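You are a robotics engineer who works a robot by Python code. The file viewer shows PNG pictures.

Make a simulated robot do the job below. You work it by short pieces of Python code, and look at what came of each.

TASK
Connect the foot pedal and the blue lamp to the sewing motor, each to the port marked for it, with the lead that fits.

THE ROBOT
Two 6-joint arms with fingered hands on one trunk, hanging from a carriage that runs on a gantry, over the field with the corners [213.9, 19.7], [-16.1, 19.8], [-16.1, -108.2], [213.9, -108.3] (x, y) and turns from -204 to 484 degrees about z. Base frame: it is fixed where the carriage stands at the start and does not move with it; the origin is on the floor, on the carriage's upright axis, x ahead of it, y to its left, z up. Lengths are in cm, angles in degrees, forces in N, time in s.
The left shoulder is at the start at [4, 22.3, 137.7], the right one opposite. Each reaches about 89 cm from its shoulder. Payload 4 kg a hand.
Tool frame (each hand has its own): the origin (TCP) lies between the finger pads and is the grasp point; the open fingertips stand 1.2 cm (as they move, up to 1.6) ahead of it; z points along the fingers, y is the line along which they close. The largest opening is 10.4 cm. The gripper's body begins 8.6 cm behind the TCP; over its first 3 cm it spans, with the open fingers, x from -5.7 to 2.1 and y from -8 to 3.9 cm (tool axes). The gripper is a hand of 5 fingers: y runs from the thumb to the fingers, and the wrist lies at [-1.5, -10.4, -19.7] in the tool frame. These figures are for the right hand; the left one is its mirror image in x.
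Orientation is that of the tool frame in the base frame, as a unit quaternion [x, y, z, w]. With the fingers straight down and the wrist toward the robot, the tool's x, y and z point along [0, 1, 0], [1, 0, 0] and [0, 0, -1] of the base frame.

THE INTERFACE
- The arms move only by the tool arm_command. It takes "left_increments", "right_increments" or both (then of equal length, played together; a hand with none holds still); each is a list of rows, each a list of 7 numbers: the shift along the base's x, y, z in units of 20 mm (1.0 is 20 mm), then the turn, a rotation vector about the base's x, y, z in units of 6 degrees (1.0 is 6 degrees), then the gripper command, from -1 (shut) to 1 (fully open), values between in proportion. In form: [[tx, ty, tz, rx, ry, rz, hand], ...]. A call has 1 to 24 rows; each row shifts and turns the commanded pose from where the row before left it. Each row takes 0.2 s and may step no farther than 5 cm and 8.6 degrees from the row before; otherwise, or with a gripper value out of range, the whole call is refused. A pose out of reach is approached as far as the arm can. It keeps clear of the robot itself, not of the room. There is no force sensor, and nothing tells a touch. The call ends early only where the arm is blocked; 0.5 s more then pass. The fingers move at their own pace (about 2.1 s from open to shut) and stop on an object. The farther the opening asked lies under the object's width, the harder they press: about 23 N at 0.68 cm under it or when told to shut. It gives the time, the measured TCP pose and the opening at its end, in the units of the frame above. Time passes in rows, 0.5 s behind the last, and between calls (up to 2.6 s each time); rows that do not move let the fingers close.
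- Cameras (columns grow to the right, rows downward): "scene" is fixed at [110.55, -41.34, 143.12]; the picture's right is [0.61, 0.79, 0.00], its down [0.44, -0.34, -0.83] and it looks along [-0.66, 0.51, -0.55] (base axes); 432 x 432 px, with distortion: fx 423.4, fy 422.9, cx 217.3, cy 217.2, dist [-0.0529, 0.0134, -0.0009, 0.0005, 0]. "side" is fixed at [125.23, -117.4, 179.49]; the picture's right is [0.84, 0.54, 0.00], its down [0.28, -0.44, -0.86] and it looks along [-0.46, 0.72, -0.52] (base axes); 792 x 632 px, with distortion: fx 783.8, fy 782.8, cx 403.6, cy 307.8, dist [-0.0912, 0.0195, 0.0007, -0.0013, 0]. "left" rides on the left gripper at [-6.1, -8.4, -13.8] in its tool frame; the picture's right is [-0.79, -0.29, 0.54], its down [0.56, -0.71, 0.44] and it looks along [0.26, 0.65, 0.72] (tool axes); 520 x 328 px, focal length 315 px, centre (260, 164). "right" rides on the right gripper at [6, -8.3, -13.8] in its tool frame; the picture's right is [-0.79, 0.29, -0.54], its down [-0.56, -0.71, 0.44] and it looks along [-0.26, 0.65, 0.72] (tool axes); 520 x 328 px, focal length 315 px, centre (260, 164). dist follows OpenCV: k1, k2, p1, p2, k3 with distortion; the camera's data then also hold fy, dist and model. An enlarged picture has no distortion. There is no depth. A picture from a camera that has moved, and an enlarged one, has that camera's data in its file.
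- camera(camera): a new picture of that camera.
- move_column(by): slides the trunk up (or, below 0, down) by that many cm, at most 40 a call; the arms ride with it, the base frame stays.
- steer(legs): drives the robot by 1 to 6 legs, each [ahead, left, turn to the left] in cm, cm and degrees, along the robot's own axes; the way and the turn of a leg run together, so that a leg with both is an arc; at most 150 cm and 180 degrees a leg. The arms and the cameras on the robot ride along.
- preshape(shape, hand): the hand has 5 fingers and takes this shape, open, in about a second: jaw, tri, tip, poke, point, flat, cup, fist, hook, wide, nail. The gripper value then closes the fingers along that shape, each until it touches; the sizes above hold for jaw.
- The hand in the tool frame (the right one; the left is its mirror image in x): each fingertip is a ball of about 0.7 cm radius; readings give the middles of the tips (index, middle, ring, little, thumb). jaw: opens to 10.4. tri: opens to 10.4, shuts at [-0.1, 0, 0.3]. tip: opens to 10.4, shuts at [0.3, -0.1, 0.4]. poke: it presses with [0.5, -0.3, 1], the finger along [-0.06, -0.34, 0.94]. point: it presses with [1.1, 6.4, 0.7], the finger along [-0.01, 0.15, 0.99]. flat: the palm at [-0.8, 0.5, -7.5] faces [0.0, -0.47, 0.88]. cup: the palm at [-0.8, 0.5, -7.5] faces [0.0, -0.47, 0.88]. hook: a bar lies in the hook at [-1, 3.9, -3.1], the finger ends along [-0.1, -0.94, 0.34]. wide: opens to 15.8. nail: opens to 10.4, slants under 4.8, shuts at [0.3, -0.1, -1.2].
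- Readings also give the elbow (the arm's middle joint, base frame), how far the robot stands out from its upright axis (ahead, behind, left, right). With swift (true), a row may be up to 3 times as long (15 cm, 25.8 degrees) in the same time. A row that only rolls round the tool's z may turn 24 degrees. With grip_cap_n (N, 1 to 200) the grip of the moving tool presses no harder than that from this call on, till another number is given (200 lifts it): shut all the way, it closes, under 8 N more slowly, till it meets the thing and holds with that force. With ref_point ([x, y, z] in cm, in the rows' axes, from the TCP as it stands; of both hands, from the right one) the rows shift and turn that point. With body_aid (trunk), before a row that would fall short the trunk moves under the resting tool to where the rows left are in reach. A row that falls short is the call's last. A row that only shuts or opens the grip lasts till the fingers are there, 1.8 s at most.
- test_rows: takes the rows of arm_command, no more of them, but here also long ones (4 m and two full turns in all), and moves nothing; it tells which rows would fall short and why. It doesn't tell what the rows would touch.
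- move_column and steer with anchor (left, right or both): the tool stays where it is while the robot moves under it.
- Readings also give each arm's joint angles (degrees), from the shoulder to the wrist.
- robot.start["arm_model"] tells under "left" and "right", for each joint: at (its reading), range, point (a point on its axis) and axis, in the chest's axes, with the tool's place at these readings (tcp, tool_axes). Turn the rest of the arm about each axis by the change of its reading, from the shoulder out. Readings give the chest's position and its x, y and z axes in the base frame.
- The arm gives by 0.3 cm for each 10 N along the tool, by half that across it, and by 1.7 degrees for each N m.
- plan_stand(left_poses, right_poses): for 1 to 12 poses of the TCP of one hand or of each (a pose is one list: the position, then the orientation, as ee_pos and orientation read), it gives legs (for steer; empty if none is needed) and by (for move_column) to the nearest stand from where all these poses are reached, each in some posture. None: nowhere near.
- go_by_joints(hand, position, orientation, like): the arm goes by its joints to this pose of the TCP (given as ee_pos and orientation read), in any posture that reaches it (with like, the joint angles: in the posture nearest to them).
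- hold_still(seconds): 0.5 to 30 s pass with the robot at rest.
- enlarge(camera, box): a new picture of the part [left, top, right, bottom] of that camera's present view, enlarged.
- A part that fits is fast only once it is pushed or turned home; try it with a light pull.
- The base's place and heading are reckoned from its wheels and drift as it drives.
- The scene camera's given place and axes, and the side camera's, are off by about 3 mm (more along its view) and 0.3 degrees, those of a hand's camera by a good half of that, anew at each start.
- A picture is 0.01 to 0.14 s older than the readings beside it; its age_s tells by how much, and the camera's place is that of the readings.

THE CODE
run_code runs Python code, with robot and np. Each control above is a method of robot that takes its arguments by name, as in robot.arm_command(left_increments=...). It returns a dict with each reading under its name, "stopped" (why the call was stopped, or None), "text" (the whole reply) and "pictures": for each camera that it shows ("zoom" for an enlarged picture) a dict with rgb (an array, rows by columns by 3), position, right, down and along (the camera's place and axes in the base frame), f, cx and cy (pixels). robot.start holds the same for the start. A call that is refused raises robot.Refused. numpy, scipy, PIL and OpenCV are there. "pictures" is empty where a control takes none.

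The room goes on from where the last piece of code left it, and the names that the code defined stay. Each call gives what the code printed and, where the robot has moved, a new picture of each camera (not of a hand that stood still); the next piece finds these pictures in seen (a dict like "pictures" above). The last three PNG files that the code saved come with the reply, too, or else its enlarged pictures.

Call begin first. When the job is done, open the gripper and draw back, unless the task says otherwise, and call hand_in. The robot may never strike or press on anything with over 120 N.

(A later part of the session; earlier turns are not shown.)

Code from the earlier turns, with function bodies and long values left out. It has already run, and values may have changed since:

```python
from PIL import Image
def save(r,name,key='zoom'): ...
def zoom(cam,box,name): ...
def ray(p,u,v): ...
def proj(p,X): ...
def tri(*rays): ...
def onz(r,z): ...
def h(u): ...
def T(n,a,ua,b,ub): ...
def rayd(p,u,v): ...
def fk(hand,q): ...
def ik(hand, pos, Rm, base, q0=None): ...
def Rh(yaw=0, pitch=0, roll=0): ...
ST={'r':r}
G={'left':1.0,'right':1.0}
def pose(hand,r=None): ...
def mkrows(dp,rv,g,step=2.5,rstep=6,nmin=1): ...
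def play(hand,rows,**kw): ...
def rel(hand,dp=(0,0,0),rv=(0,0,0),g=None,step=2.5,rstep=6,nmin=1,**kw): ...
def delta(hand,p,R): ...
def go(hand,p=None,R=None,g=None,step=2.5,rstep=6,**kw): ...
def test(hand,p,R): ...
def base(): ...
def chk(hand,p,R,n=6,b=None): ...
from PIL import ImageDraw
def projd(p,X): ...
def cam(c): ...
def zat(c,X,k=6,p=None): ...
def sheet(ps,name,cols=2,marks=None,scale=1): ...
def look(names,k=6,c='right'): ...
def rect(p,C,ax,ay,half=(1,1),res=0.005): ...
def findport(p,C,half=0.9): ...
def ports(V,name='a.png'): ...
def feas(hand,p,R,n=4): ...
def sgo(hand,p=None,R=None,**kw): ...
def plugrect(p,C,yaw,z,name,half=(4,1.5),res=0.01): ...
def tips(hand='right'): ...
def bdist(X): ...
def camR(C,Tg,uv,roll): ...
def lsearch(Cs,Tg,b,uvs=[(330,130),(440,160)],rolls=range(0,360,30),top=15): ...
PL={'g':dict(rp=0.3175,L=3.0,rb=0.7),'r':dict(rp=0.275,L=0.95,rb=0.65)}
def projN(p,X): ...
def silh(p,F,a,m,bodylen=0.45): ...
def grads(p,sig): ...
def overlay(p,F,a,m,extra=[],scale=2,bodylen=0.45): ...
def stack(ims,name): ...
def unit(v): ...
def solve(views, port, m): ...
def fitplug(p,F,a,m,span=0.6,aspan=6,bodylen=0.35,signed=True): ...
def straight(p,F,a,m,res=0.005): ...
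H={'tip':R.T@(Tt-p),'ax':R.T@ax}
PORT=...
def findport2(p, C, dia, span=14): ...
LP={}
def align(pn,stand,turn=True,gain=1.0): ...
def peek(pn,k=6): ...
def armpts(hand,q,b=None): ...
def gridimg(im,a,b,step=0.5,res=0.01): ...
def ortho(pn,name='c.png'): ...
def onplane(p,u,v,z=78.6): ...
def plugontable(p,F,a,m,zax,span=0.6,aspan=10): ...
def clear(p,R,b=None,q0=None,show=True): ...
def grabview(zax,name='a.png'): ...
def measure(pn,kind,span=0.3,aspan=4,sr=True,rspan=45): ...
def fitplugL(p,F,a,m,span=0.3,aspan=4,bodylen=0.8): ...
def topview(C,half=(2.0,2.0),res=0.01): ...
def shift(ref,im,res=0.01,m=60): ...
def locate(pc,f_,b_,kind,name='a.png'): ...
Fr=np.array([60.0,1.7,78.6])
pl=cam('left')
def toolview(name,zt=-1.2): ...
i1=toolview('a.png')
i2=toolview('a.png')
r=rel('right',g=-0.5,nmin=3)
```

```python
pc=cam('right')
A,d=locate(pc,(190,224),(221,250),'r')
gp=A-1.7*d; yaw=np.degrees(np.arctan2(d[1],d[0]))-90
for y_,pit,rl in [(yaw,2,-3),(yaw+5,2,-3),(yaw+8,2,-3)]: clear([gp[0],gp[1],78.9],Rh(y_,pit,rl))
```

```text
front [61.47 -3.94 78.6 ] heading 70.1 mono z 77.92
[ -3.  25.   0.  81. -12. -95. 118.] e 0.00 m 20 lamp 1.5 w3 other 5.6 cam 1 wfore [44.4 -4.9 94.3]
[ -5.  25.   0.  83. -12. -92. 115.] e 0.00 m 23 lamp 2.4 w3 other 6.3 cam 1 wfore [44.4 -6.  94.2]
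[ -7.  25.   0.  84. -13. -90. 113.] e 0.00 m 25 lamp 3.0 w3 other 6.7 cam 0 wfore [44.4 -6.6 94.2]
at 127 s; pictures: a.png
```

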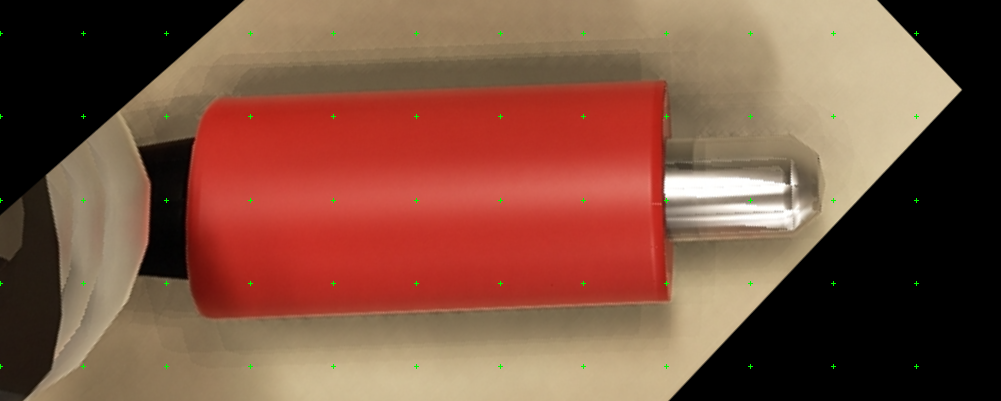

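```python
hd=np.radians(72.2); d=np.array([np.cos(hd),np.sin(hd),0]); Fr=A-0.05*np.array([d[1],-d[0],0]); gp=Fr-1.7*d
Rg=Rh(-16,4,-3)
sgo('right',[gp[0],gp[1]-0.8,81.5],Rg,step=1.0,rstep=3)
sgo('right',[gp[0],gp[1],79.6],Rg,step=0.6)
ax_,ay_=grabview(78.55)
```

```text
right at [60.87, -6.25, 81.39] err [ 0.03 -0.09  0.11] [-0.03  0.04  0.23] w 2.49
right at [60.9, -5.64, 79.67] err [-0.    0.1  -0.07] [0.13 0.01 0.39] w 2.49
tcp [60.9  -5.64 79.67] origin px 375.0 312.5 125 px/cm [[0.7, 2.02, 0.4], [-0.92, 1.99, 0.42], [-2.59, -0.71, -5.49], [-4.17, -1.0, -6.16], [-0.04, -2.07, 0.31]]
at 129 s; pictures: scene, right, side, a.png
```

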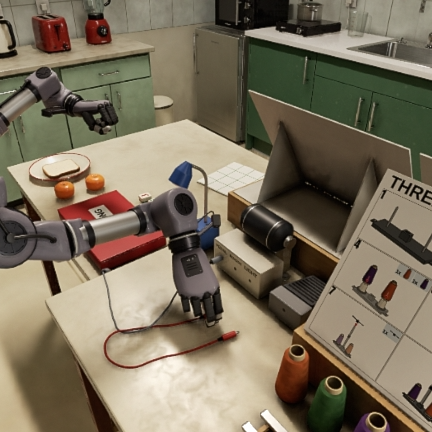

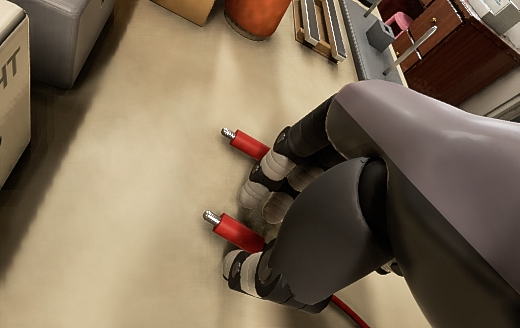

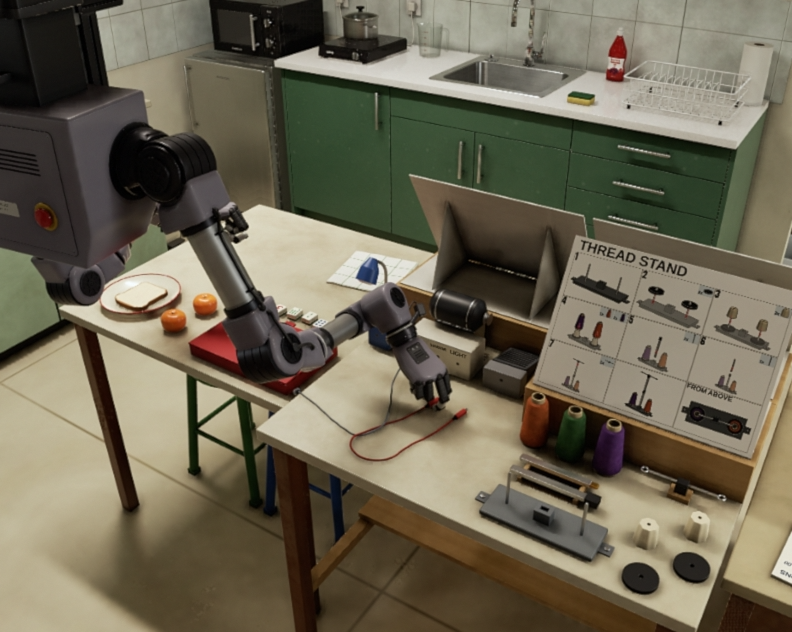

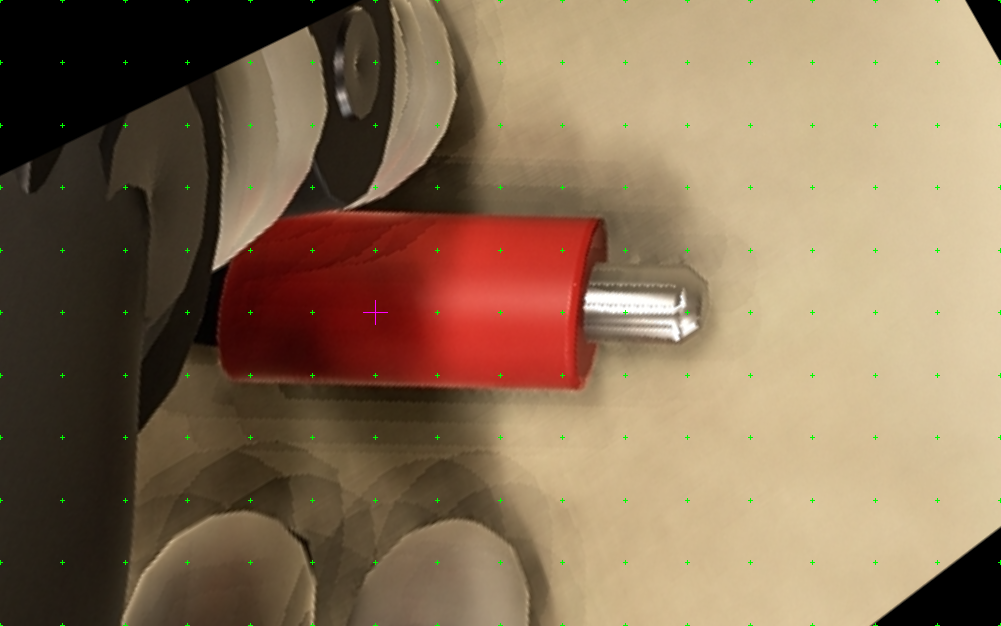

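```python
r=rel('right',0.12*ax_-0.05*ay_+[0,0,-0.5],step=0.25); print(r['right_ee_pos'],r['right_fingertips'])
r=rel('right',[0,0,-0.25],step=0.15); print(r['right_ee_pos'],r['right_fingertips'])
r=rel('right',[0,0,-0.22],step=0.15); print(r['right_ee_pos'],r['right_fingertips'])
r=rel('right',g=-1,nmin=4,grip_cap_n=10); print(r['right_ee_pos'],r['right_fingertips'],r['right_gripper_width'])
ax_,ay_=grabview(78.55)
```

```text
[60.94, -5.4, 79.22] [[0.7, 2.02, 0.4], [-0.92, 1.99, 0.42], [-2.59, -0.71, -5.49], [-4.17, -1.0, -6.16], [-0.15, -2.03, 0.27]]
[60.98, -5.46, 79.33] [[0.7, 2.02, 0.4], [-0.92, 1.99, 0.42], [-2.59, -0.71, -5.49], [-4.17, -1.0, -6.16], [-0.15, -2.03, 0.27]]
[60.99, -5.48, 79.32] [[0.7, 2.02, 0.4], [-0.92, 1.99, 0.42], [-2.59, -0.71, -5.49], [-4.17, -1.0, -6.16], [-0.15, -2.03, 0.27]]
[60.89, -5.17, 79.32] [[0.65, 0.37, 0.45], [-1.0, 0.56, 0.28], [-2.7, -0.61, -6.35], [-4.22, -0.92, -6.88], [-0.19, -1.62, 0.32]] 0.28
tcp [60.89 -5.17 79.32] origin px 375.0 312.5 125 px/cm [[0.65, 0.37, 0.45], [-1.0, 0.56, 0.28], [-2.7, -0.61, -6.35], [-4.22, -0.92, -6.88], [-0.19, -1.62, 0.32]]
at 134 s; pictures: scene, right, side, a.png
```

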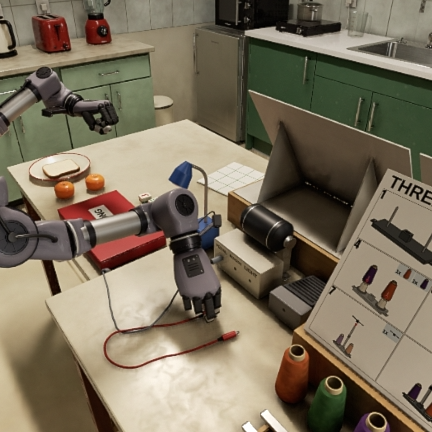

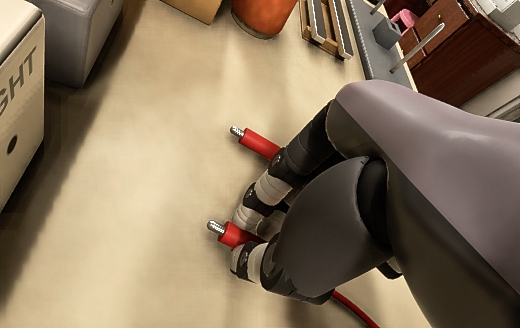

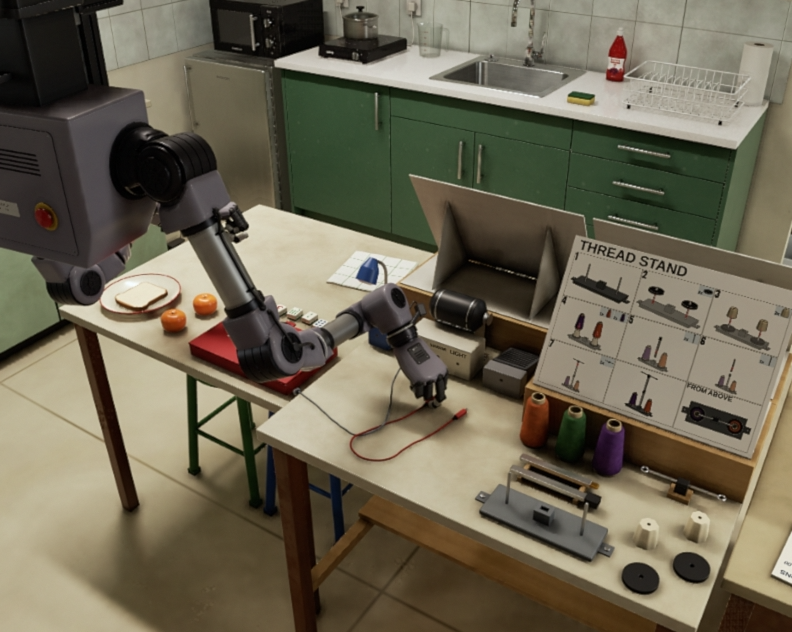

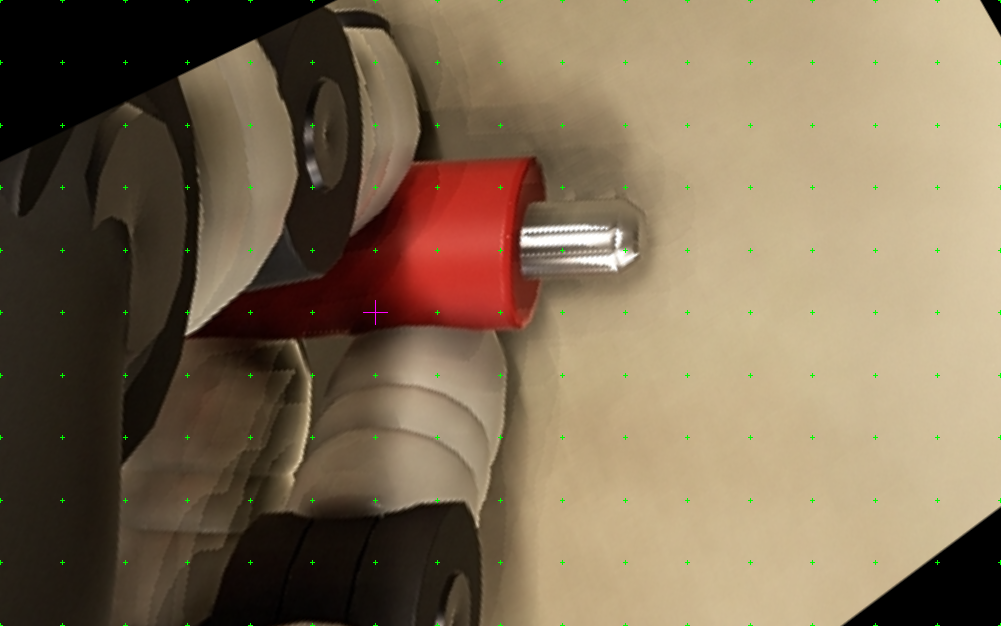

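```python
r=rel('right',[0,0,0.6],step=0.3); print(r['right_ee_pos'],r['right_fingertips'],r['right_gripper_width'])
r=rel('right',g=-0.45,nmin=3)
r=rel('right',[0,-1,4],step=1.0)
ST['r']=robot.preshape(shape='nail',hand='right'); G['right']=1
r=rel('right',g=-0.5,nmin=4); print(r['right_ee_pos'],r['right_fingertips'])
```

```text
[60.89, -5.43, 79.37] [[0.53, 0.48, 0.4], [-1.05, 0.61, 0.4], [-2.71, -0.53, -6.69], [-4.33, -0.79, -7.01], [-0.12, -1.5, 0.35]] 0.23
[60.98, -6.56, 83.15] [[0.83, 1.93, -1.3], [-1.03, -0.35, -4.65], [-2.62, -0.67, -5.5], [-4.2, -1.02, -6.23], [0.06, -2.05, -1.27]]
at 142 s; pictures: scene, right, side
```

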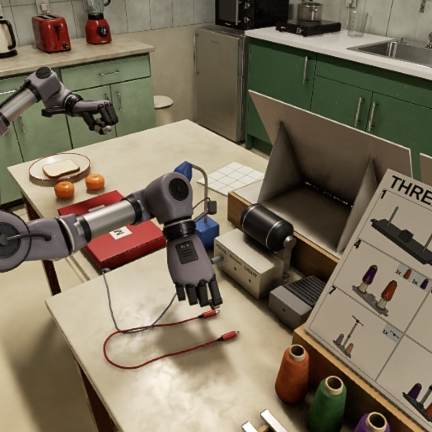

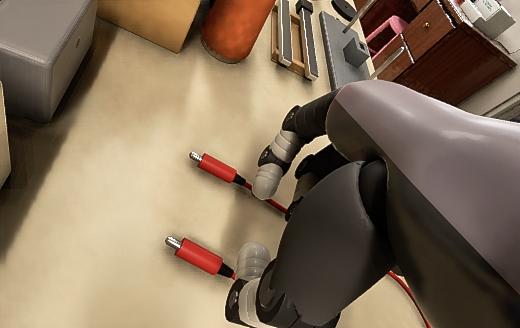

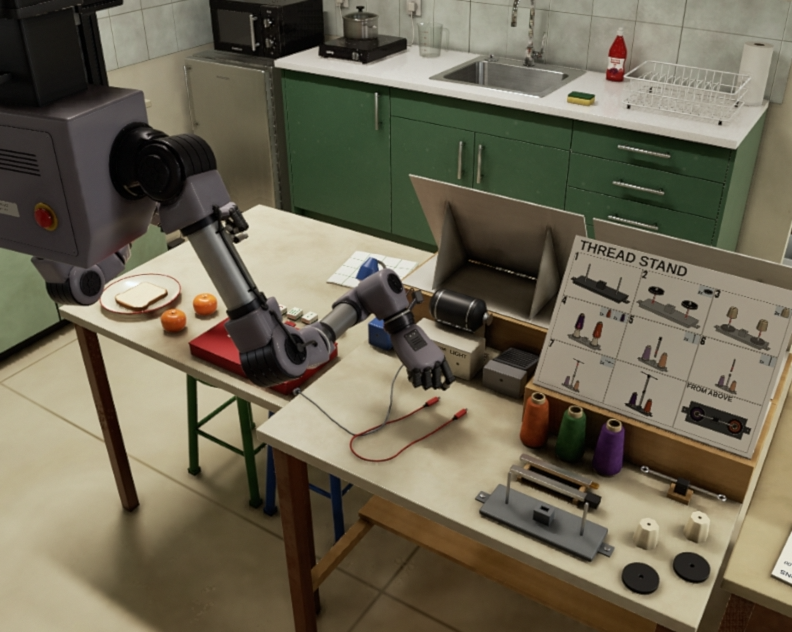

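```python
pc=cam('right')
A,d=locate(pc,(181,248),(217,266),'r','b.png')
yaw=np.degrees(np.arctan2(d[1],d[0]))-90
Rg=Rh(yaw,2,0); gp=A-2.1*d
c1=clear([gp[0],gp[1],77.4],Rg); c2=clear([gp[0],gp[1],79.5],Rg)
assert min(c1[2],c2[2])>1.3
sgo('right',[gp[0],gp[1]-0.5,79.8],Rg,step=1.0,rstep=3)
sgo('right',[gp[0],gp[1],78.1],Rg,step=0.5)
ax_,ay_=grabview(78.55)
```

```text
front [61.31 -4.07 78.6 ] heading 73.0 mono z 77.27
[ -6.  26.   0.  82.  -8. -91. 117.] e 0.00 m 24 lamp 3.3 w3 other 5.8 cam 0 wfore [45.  -6.4 93.6]
[ -7.  27.   0.  86.  -7. -94. 117.] e 0.00 m 21 lamp 2.7 w3 other 6.9 cam 1 wfore [45.  -6.4 95.7]
right at [60.81, -6.57, 79.76] err [-0.11 -0.    0.04] [-0.01  0.28 -0.31] w 2.63
right at [60.55, -6.08, 78.18] err [ 0.15  0.01 -0.08] [-0.24 -0.19  0.25] w 2.63
tcp [60.55 -6.08 78.18] origin px 375.0 312.5 125 px/cm [[0.83, 1.93, -1.3], [-1.03, -0.35, -4.65], [-2.62, -0.67, -5.5], [-4.2, -1.02, -6.23], [0.06, -2.05, -1.27]]
at 144 s; pictures: scene, right, side, b.png, a.png
```

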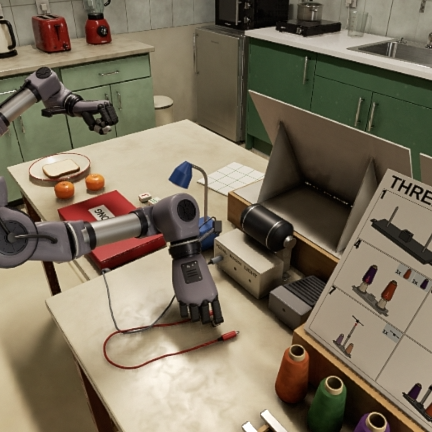

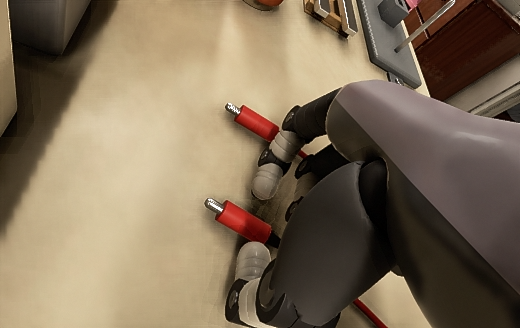

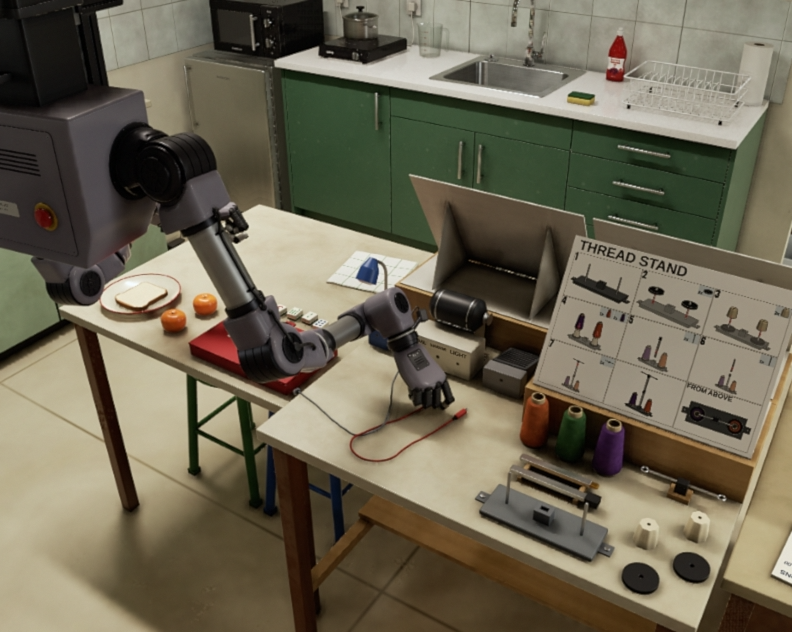

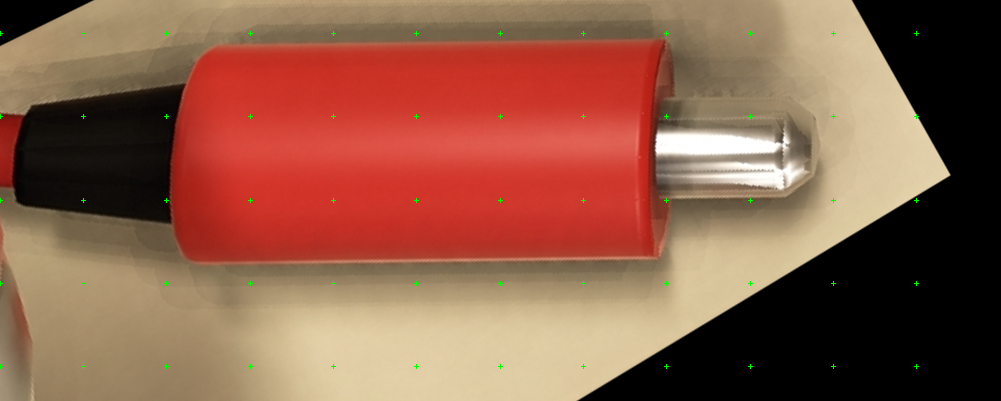

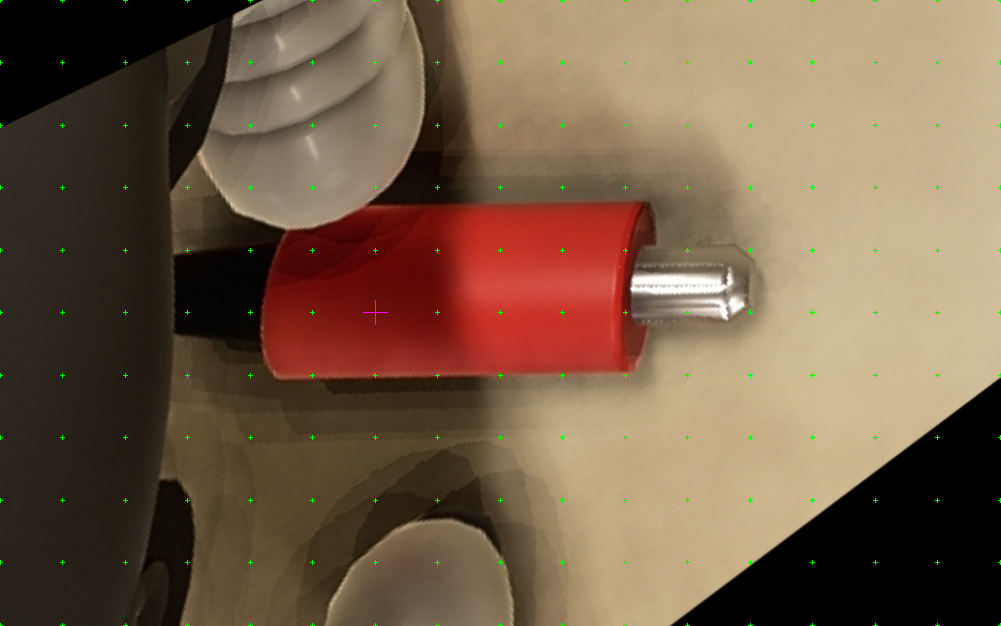

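```python
r=rel('right',0.1*ax_-0.1*ay_+[0,0,-0.85],step=0.25); print(r['right_ee_pos'],r['right_fingertips'][0],r['right_fingertips'][4])
r=rel('right',g=-1,nmin=4,grip_cap_n=10); print(r['right_ee_pos'],r['right_fingertips'][0],r['right_fingertips'][4],r['right_gripper_width'])
i0=toolview('a.png')
r=rel('right',[0,0,1.0],step=0.4); print(r['right_ee_pos'],r['right_fingertips'][0],r['right_fingertips'][4],r['right_gripper_width'])
i1=toolview('a.png')
ST['r']=r=robot.hold_still(seconds=3); print(r['right_fingertips'][0],r['right_fingertips'][4],r['right_gripper_width'])
i2=toolview('a.png'); stack([i0,i1,i2],'a.png')
p,R=pose('right'); pl=cam('left'); sheet([zat('left',p+[0,1,1],6,pl)],'b.png',scale=2)
```

```text
[60.49, -6.04, 77.44] [0.83, 1.93, -1.3] [0.06, -2.05, -1.27]
[60.5, -5.98, 77.35] [0.68, 0.77, -1.3] [0.09, -1.4, -1.4] 0.92
[60.59, -5.91, 78.24] [0.6, 0.83, -1.19] [0.04, -1.28, -1.39] 0.64
[0.6, 0.83, -1.19] [0.04, -1.28, -1.39] 0.67
at 151 s; pictures: scene, right, side, a.png, b.png
```

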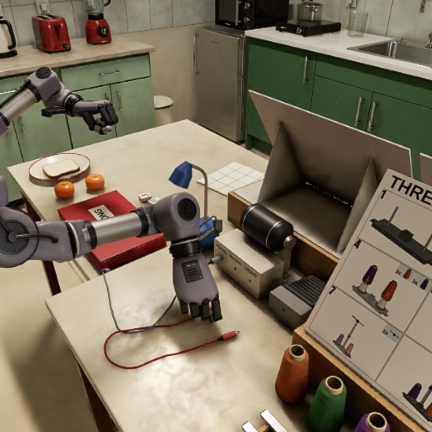

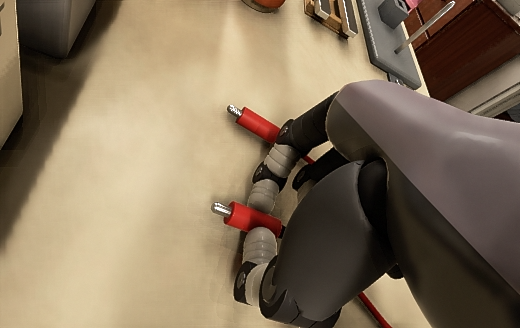

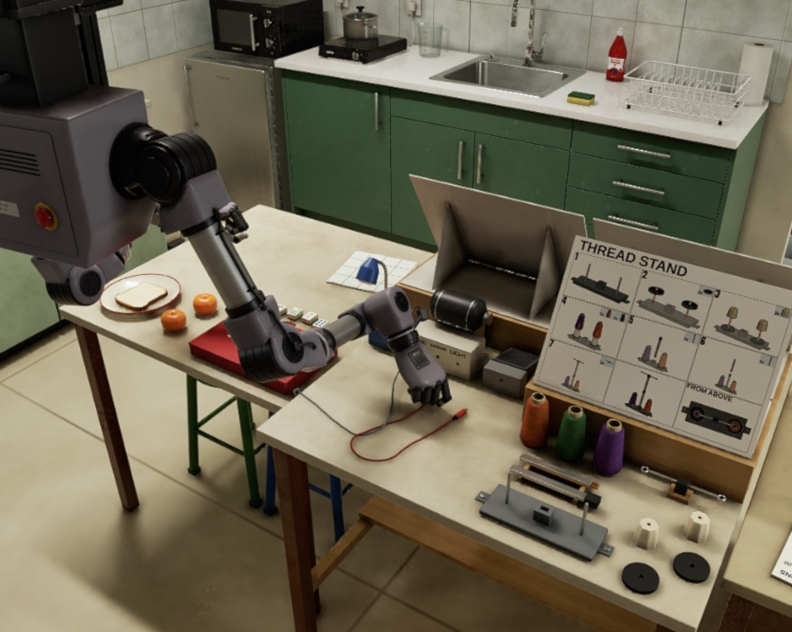

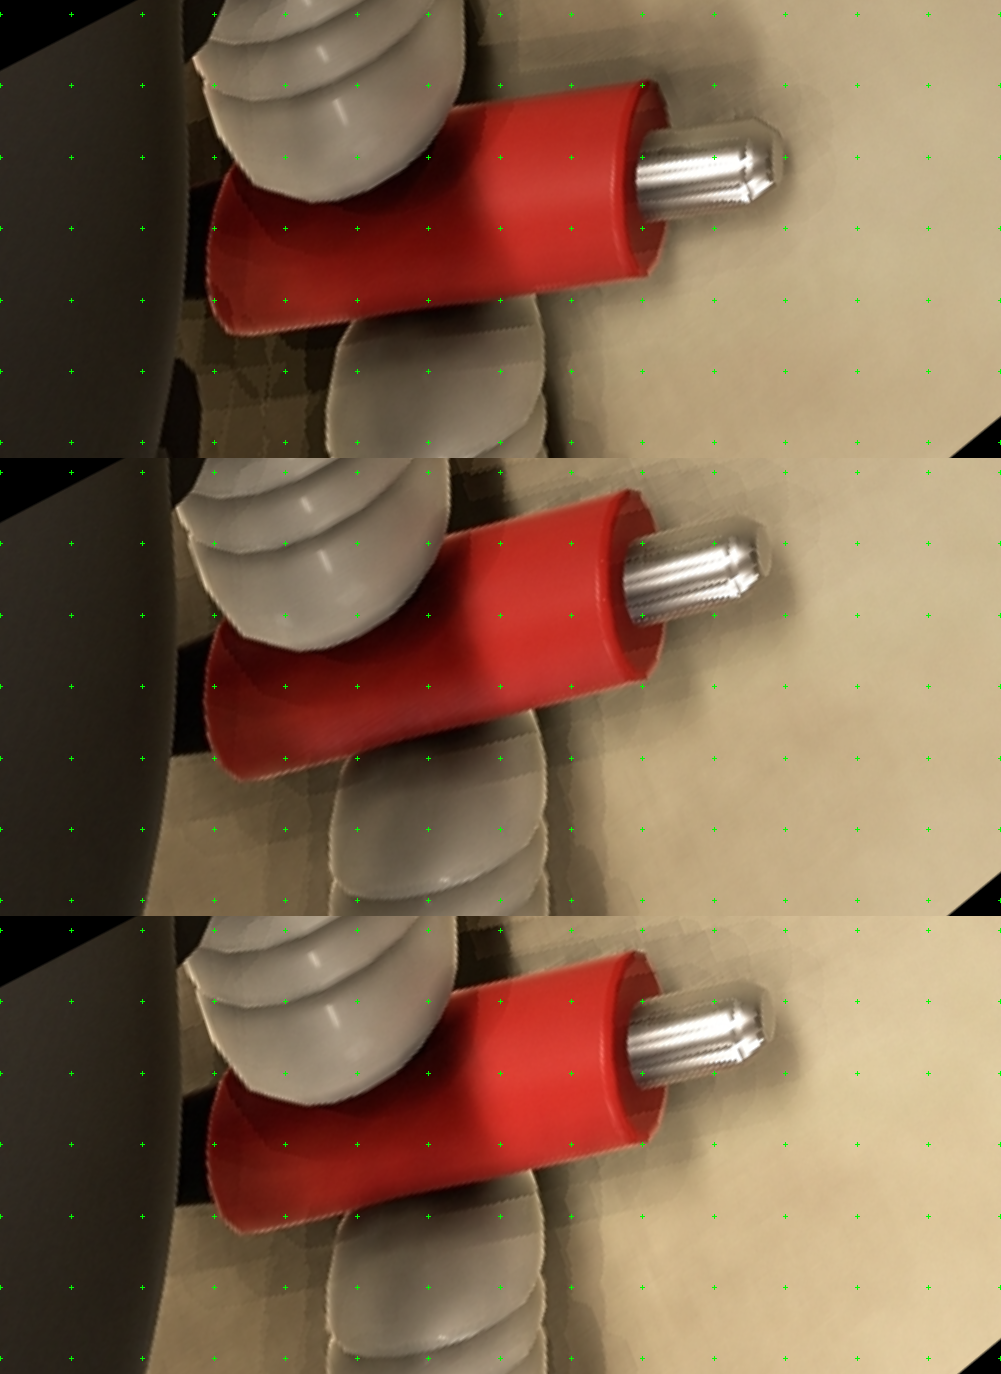

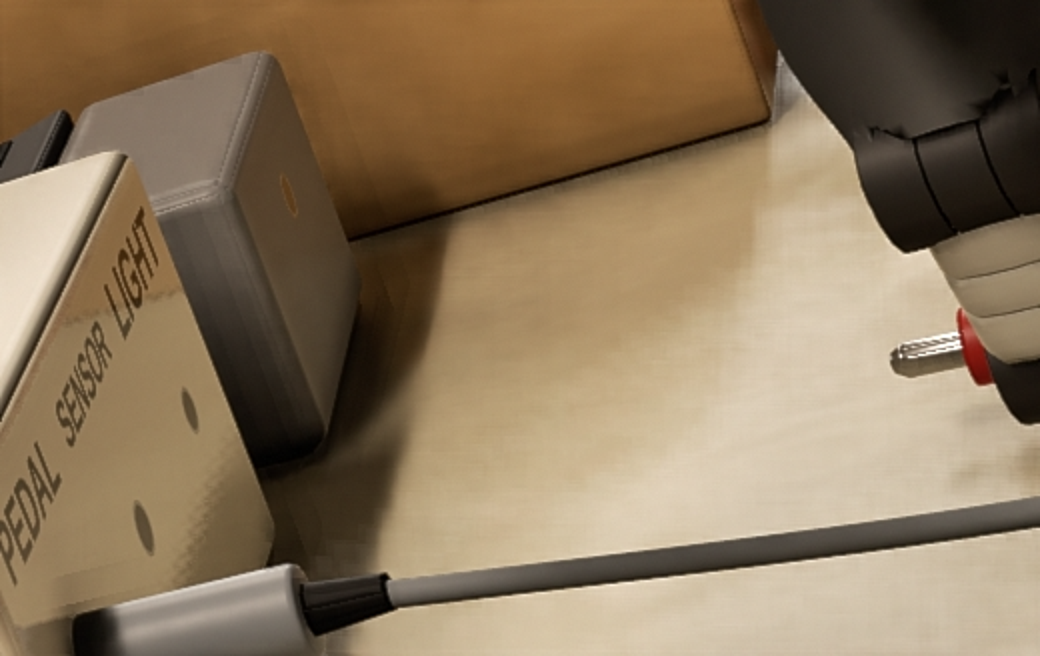

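```python
Rg=Rh(-9,2,22)
clear([60,3.8,80.3],Rg)
r=rel('right',[0,0,1.5],step=0.6)
sgo('right',[60.0,-2.3,80.3],Rg,step=1.0,rstep=3)
H['tip']=np.array([2.85,-0.45,-1.6]); H['ax']=unit([1,-0.16,-0.12])
measure('mL','r',span=0.6,aspan=12)
print(ST['r']['right_fingertips'])
```

```text
[  7.  34.   0.  74.  19. -85. 101.] e 0.00 m 30 lamp 4.9 w3 other 1.1 knuck 0 wfore [ 51.3   1.8 100.8]
right at [60.14, -2.34, 80.43] err [-0.14  0.04 -0.13] [ 0.06 -0.08 -0.23] w 0.67
tip-port [-0.22 -5.18  0.24] yaw(+left) 2.0 pitch(+up) 5.0 res [0.03, 0.03] [0.02, 0.02]
  right sees port off [-0.07 -0.03 -0.01] tool tip [ 2.88 -0.75 -0.96] [ 0.98 -0.21  0.02] mono [ 2.81 -0.79 -0.92] w 0.67
[[0.6, 0.83, -1.19], [-1.0, -0.26, -5.78], [-2.69, -0.39, -6.53], [-4.22, -0.69, -7.14], [0.04, -1.28, -1.39]]
at 154 s; pictures: scene, right, side, a.png, b.png
```

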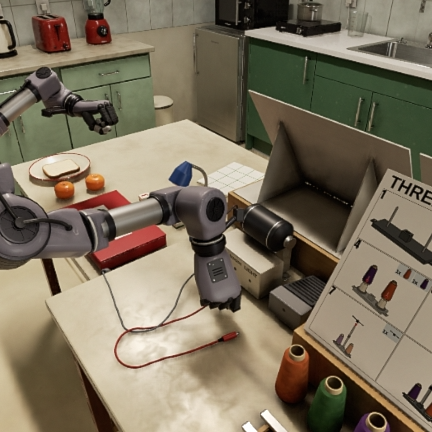

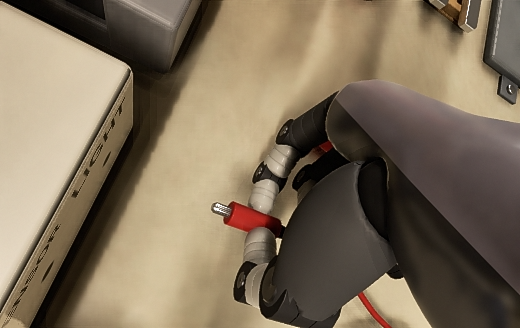

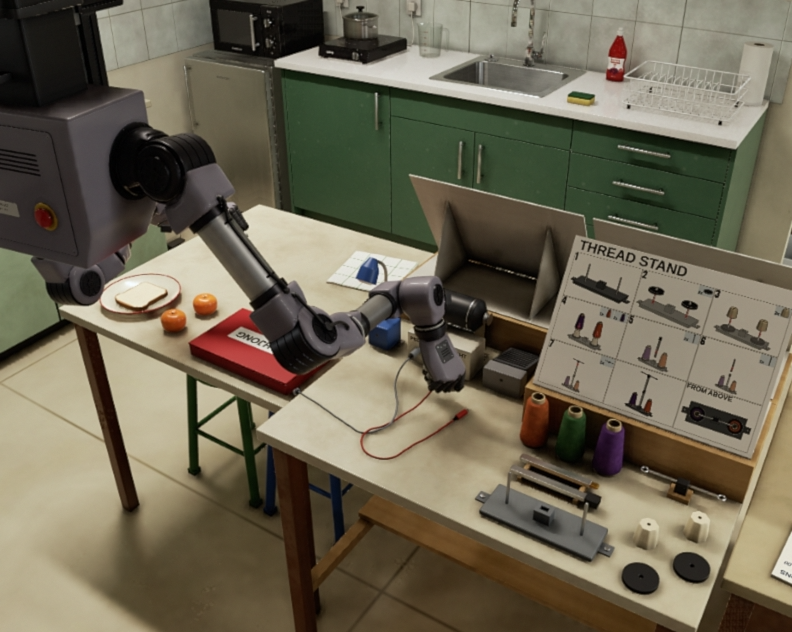

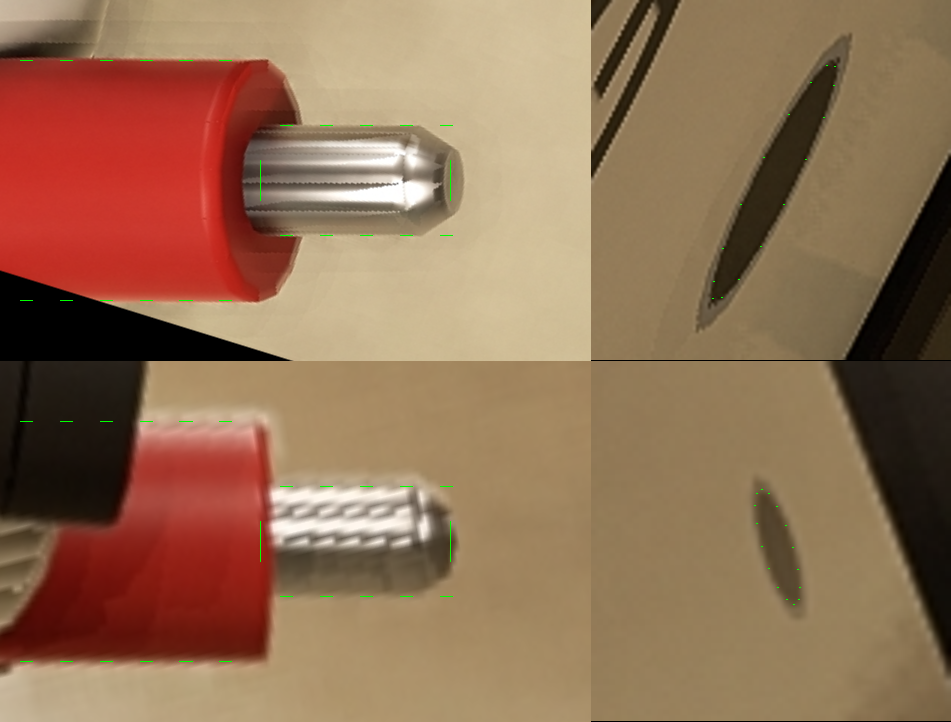

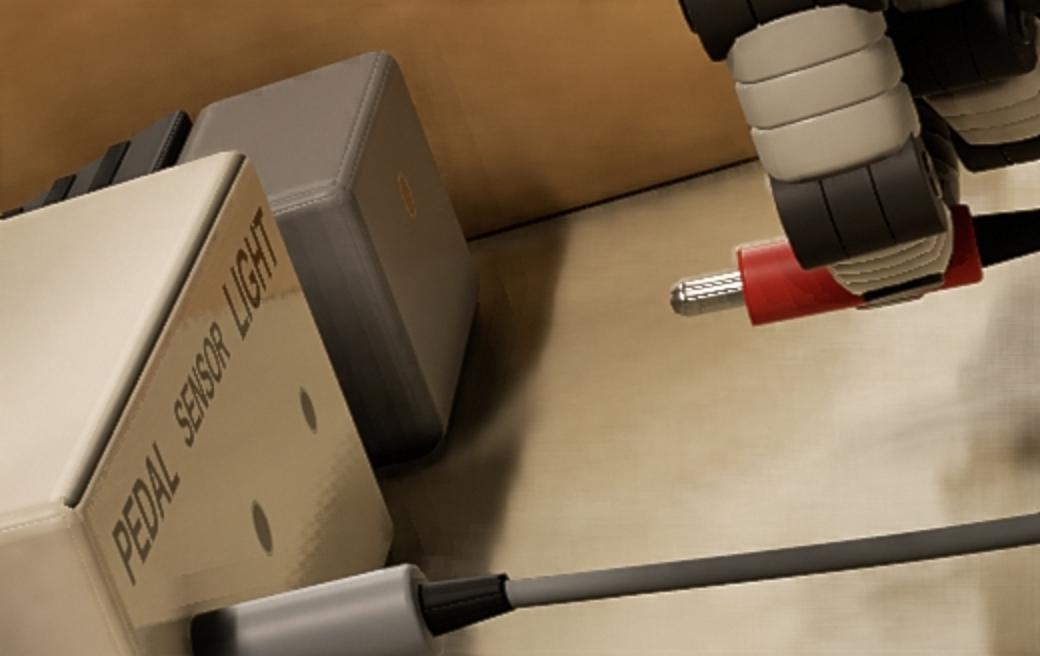

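```python
REF={}
def setref(pn,kind,Cn,half=(1.6,1.6)):
    pc=cam('right'); zrp=zat('right',PORT[pn],6,pc); Xr,_=findport2(zrp,PORT[pn],0.735 if kind=='g' else 0.65,45)
    REF[pn]=dict(C=np.array(Cn),half=half,im=topview(np.array(Cn),half),Xr=Xr)
def measure2(pn,kind,span=0.3,aspan=6,sr=False):
    m=PL[kind]; port=PORT[pn]; dia=0.735 if kind=='g' else 0.65; rf=REF[pn]
    p,R=pose('right'); T0=p+R@H['tip']; a0=R@H['ax']; F0=T0-a0*m['L']
    im=topview(rf['C'],rf['half']); s,sc_=shift(rf['im'],im); Xr=rf['Xr']+np.r_[s,0]
    pc=cam('right'); pl=cam('left')
    zr=zat('right',F0+a0*m['L']*0.2,4 if kind=='g' else 5,pc)
    zl=zat('left',(F0+port)/2+LP[pn]-port,6,pl)
    Xl,v2=findport2(zl,LP[pn],dia,5); print('left port moved',Xl-LP[pn]); 
    if np.linalg.norm(Xl-LP[pn])<0.12: LP[pn]=Xl
    Xl=LP[pn]
    Fr_,ar_=fitplug(zr,F0,a0,m,span=span,aspan=aspan,signed=sr,bodylen=0.6 if kind=='r' else 0.35); Fl_,al_=fitplugL(zl,F0+Xl-port,a0,m,span=span,aspan=aspan)
    Tt,ax=solve([(zr['position'],Fr_,ar_,Xr),(zl['position'],Fl_,al_,Xl)],port,m)
    print('  corner shift',s,round(float(sc_),2),'tool tip',R.T@(Tt-p),R.T@ax,'mono',R.T@(Fr_+m['L']*ar_-p),'w',ST['r']['right_gripper_width'])
    s1,s2=straight(zr,Fr_,ar_,m),straight(zl,Fl_,al_,m)
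    S=Image.new('RGB',(s1.width+720,722)); S.paste(s1,(0,0)); S.paste(s2,(0,361)); S.paste(Image.fromarray(rf['im']),(s1.width,0)); S.paste(Image.fromarray(im),(s1.width+360,0)); S.paste(v2,(s1.width,361)); S.save('a.png')
    sheet([zl],'b.png',scale=2)
    H['last']=(Tt,ax); H['new']=(R.T@(Tt-p),R.T@ax); H['zr']=zr; H['zl']=zl
setref('mL','r',[63.0,6.5,85.25])
Tt,ax=H['last']; H['last']=(Tt,unit(ax-[0,0,0.02]))
align('mL',0.9)
measure2('mL','r')
```

```text
moved [ 0.12  4.21 -0.04] [-3.88  0.   -1.96] now [60.11, 1.94, 80.41] wanted [60.26  1.87 80.39]
left port moved [-0.   -0.01 -0.02]
tip-port [-0.04 -0.91 -0.09] yaw(+left) 0.5 pitch(+up) 4.4 res [0.02, 0.02] [0.01, 0.01]
  corner shift [-0.16 -0.07] 0.79 tool tip [ 2.82 -0.59 -0.89] [ 0.97 -0.24 -0.03] mono [ 2.57 -0.55 -0.43] w 0.68
at 156 s; pictures: scene, right, side, a.png, b.png
```

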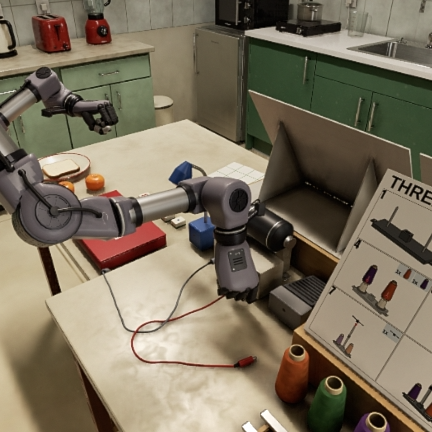

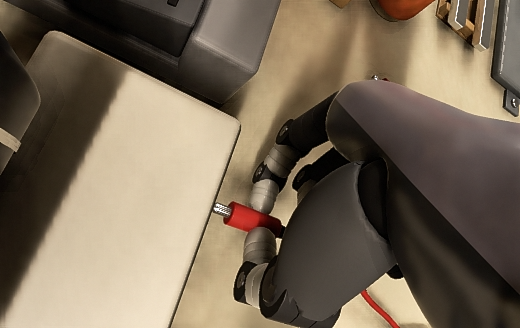

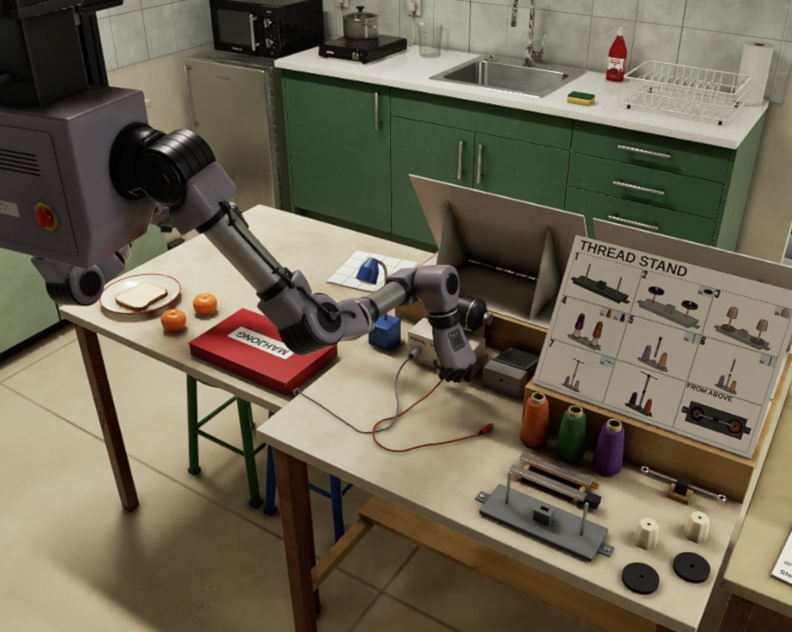

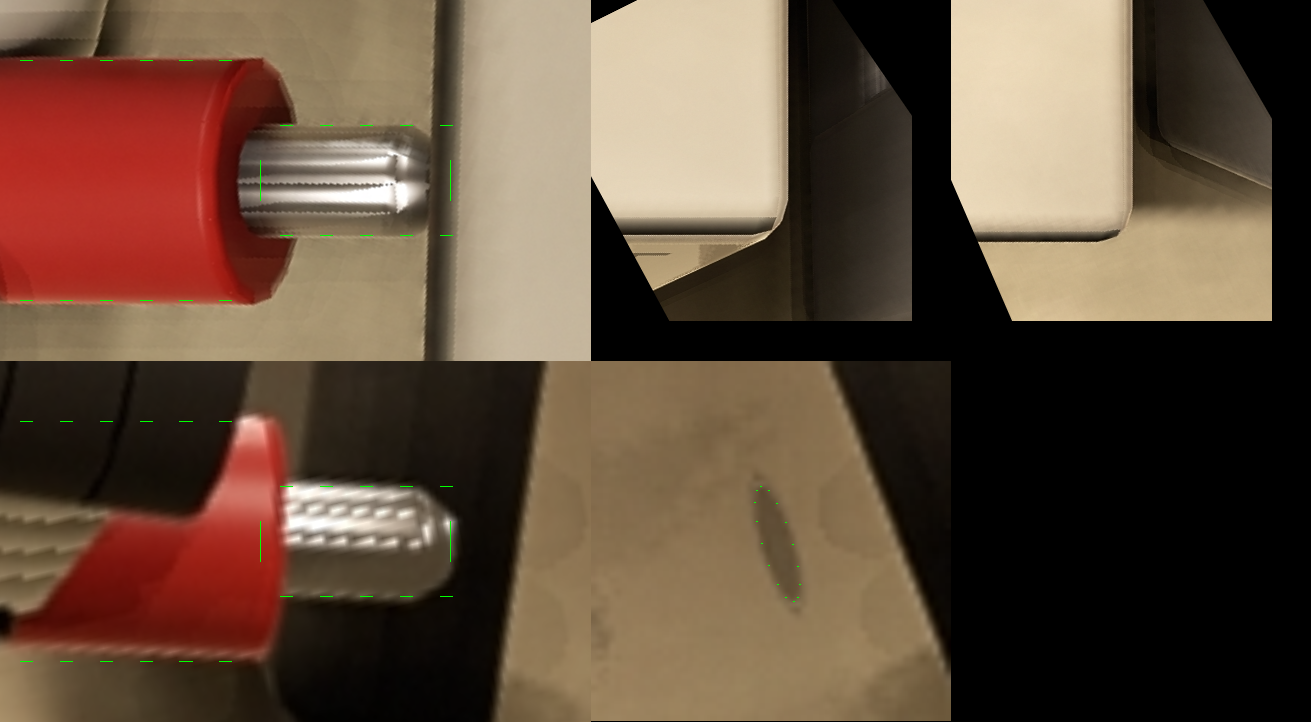

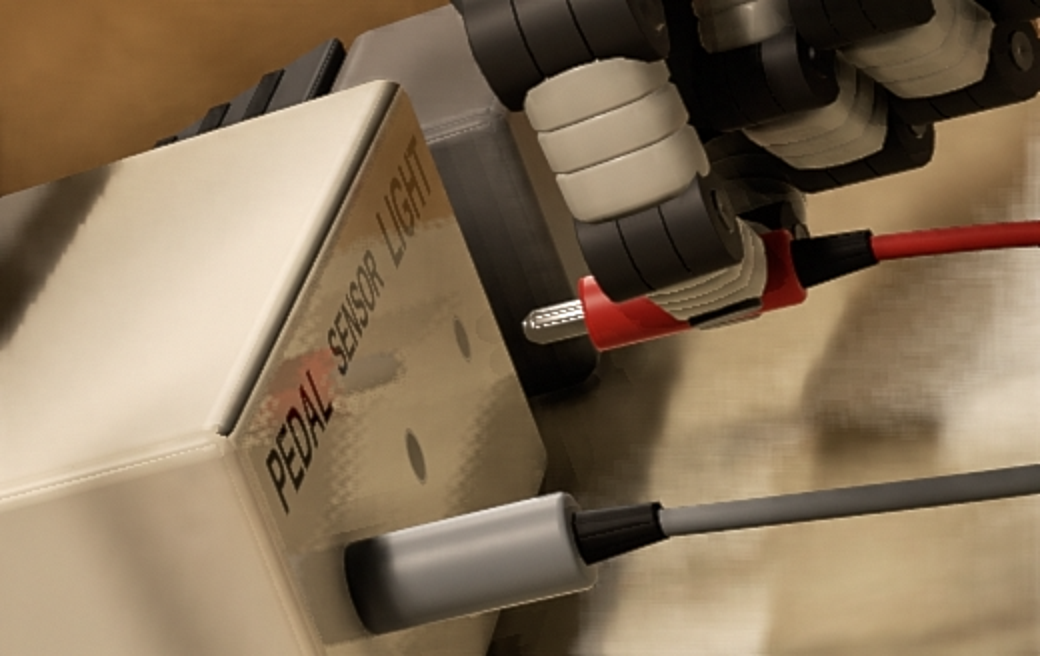

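```python
H['tip'],H['ax']=H['new']
def peek(pn,k=6):
    port=PORT[pn]; pc=cam('right'); pl=cam('left'); p,R=pose('right')
    zr=zat('right',p+R@(H['tip']*[0.6,0.6,1]),3,pc); zl=zat('left',LP[pn]+[0,-1.5,0],k,pl)
    ims=[]
    for z,X in((zr,port),(zl,LP[pn])):
        im=Image.fromarray(z['rgb']).resize((1040,656),Image.BICUBIC); d=ImageDraw.Draw(im)
        if z is zl:
            for s in np.arange(0,6,0.5):
                u,v=(proj(z,X-[0,s,0])+.5)*2-.5; d.ellipse([u-1.2,v-1.2,u+1.2,v+1.2],fill=(0,255,0))
        ims.append(im)
    stack(ims,'a.png'); H['zr']=zr;H['zl']=zl
def rep(r): print(r['right_ee_pos'],r['right_fingertips'][0],r['right_fingertips'][4],r['right_gripper_width'])
rep(rel('right',[0.04,0.6,0.1],step=0.2))
rep(rel('right',[0.0,0.8,0.0],step=0.12))
peek('mL'); ortho('mL','b.png')
```

```text
[60.17, 2.5, 80.32] [0.6, 0.83, -1.19] [0.04, -1.28, -1.39] 0.68
[60.24, 3.05, 80.34] [0.7, 0.59, -1.2] [0.07, -1.29, -1.36] 0.68
at 159 s; pictures: scene, right, side, a.png, b.png
```

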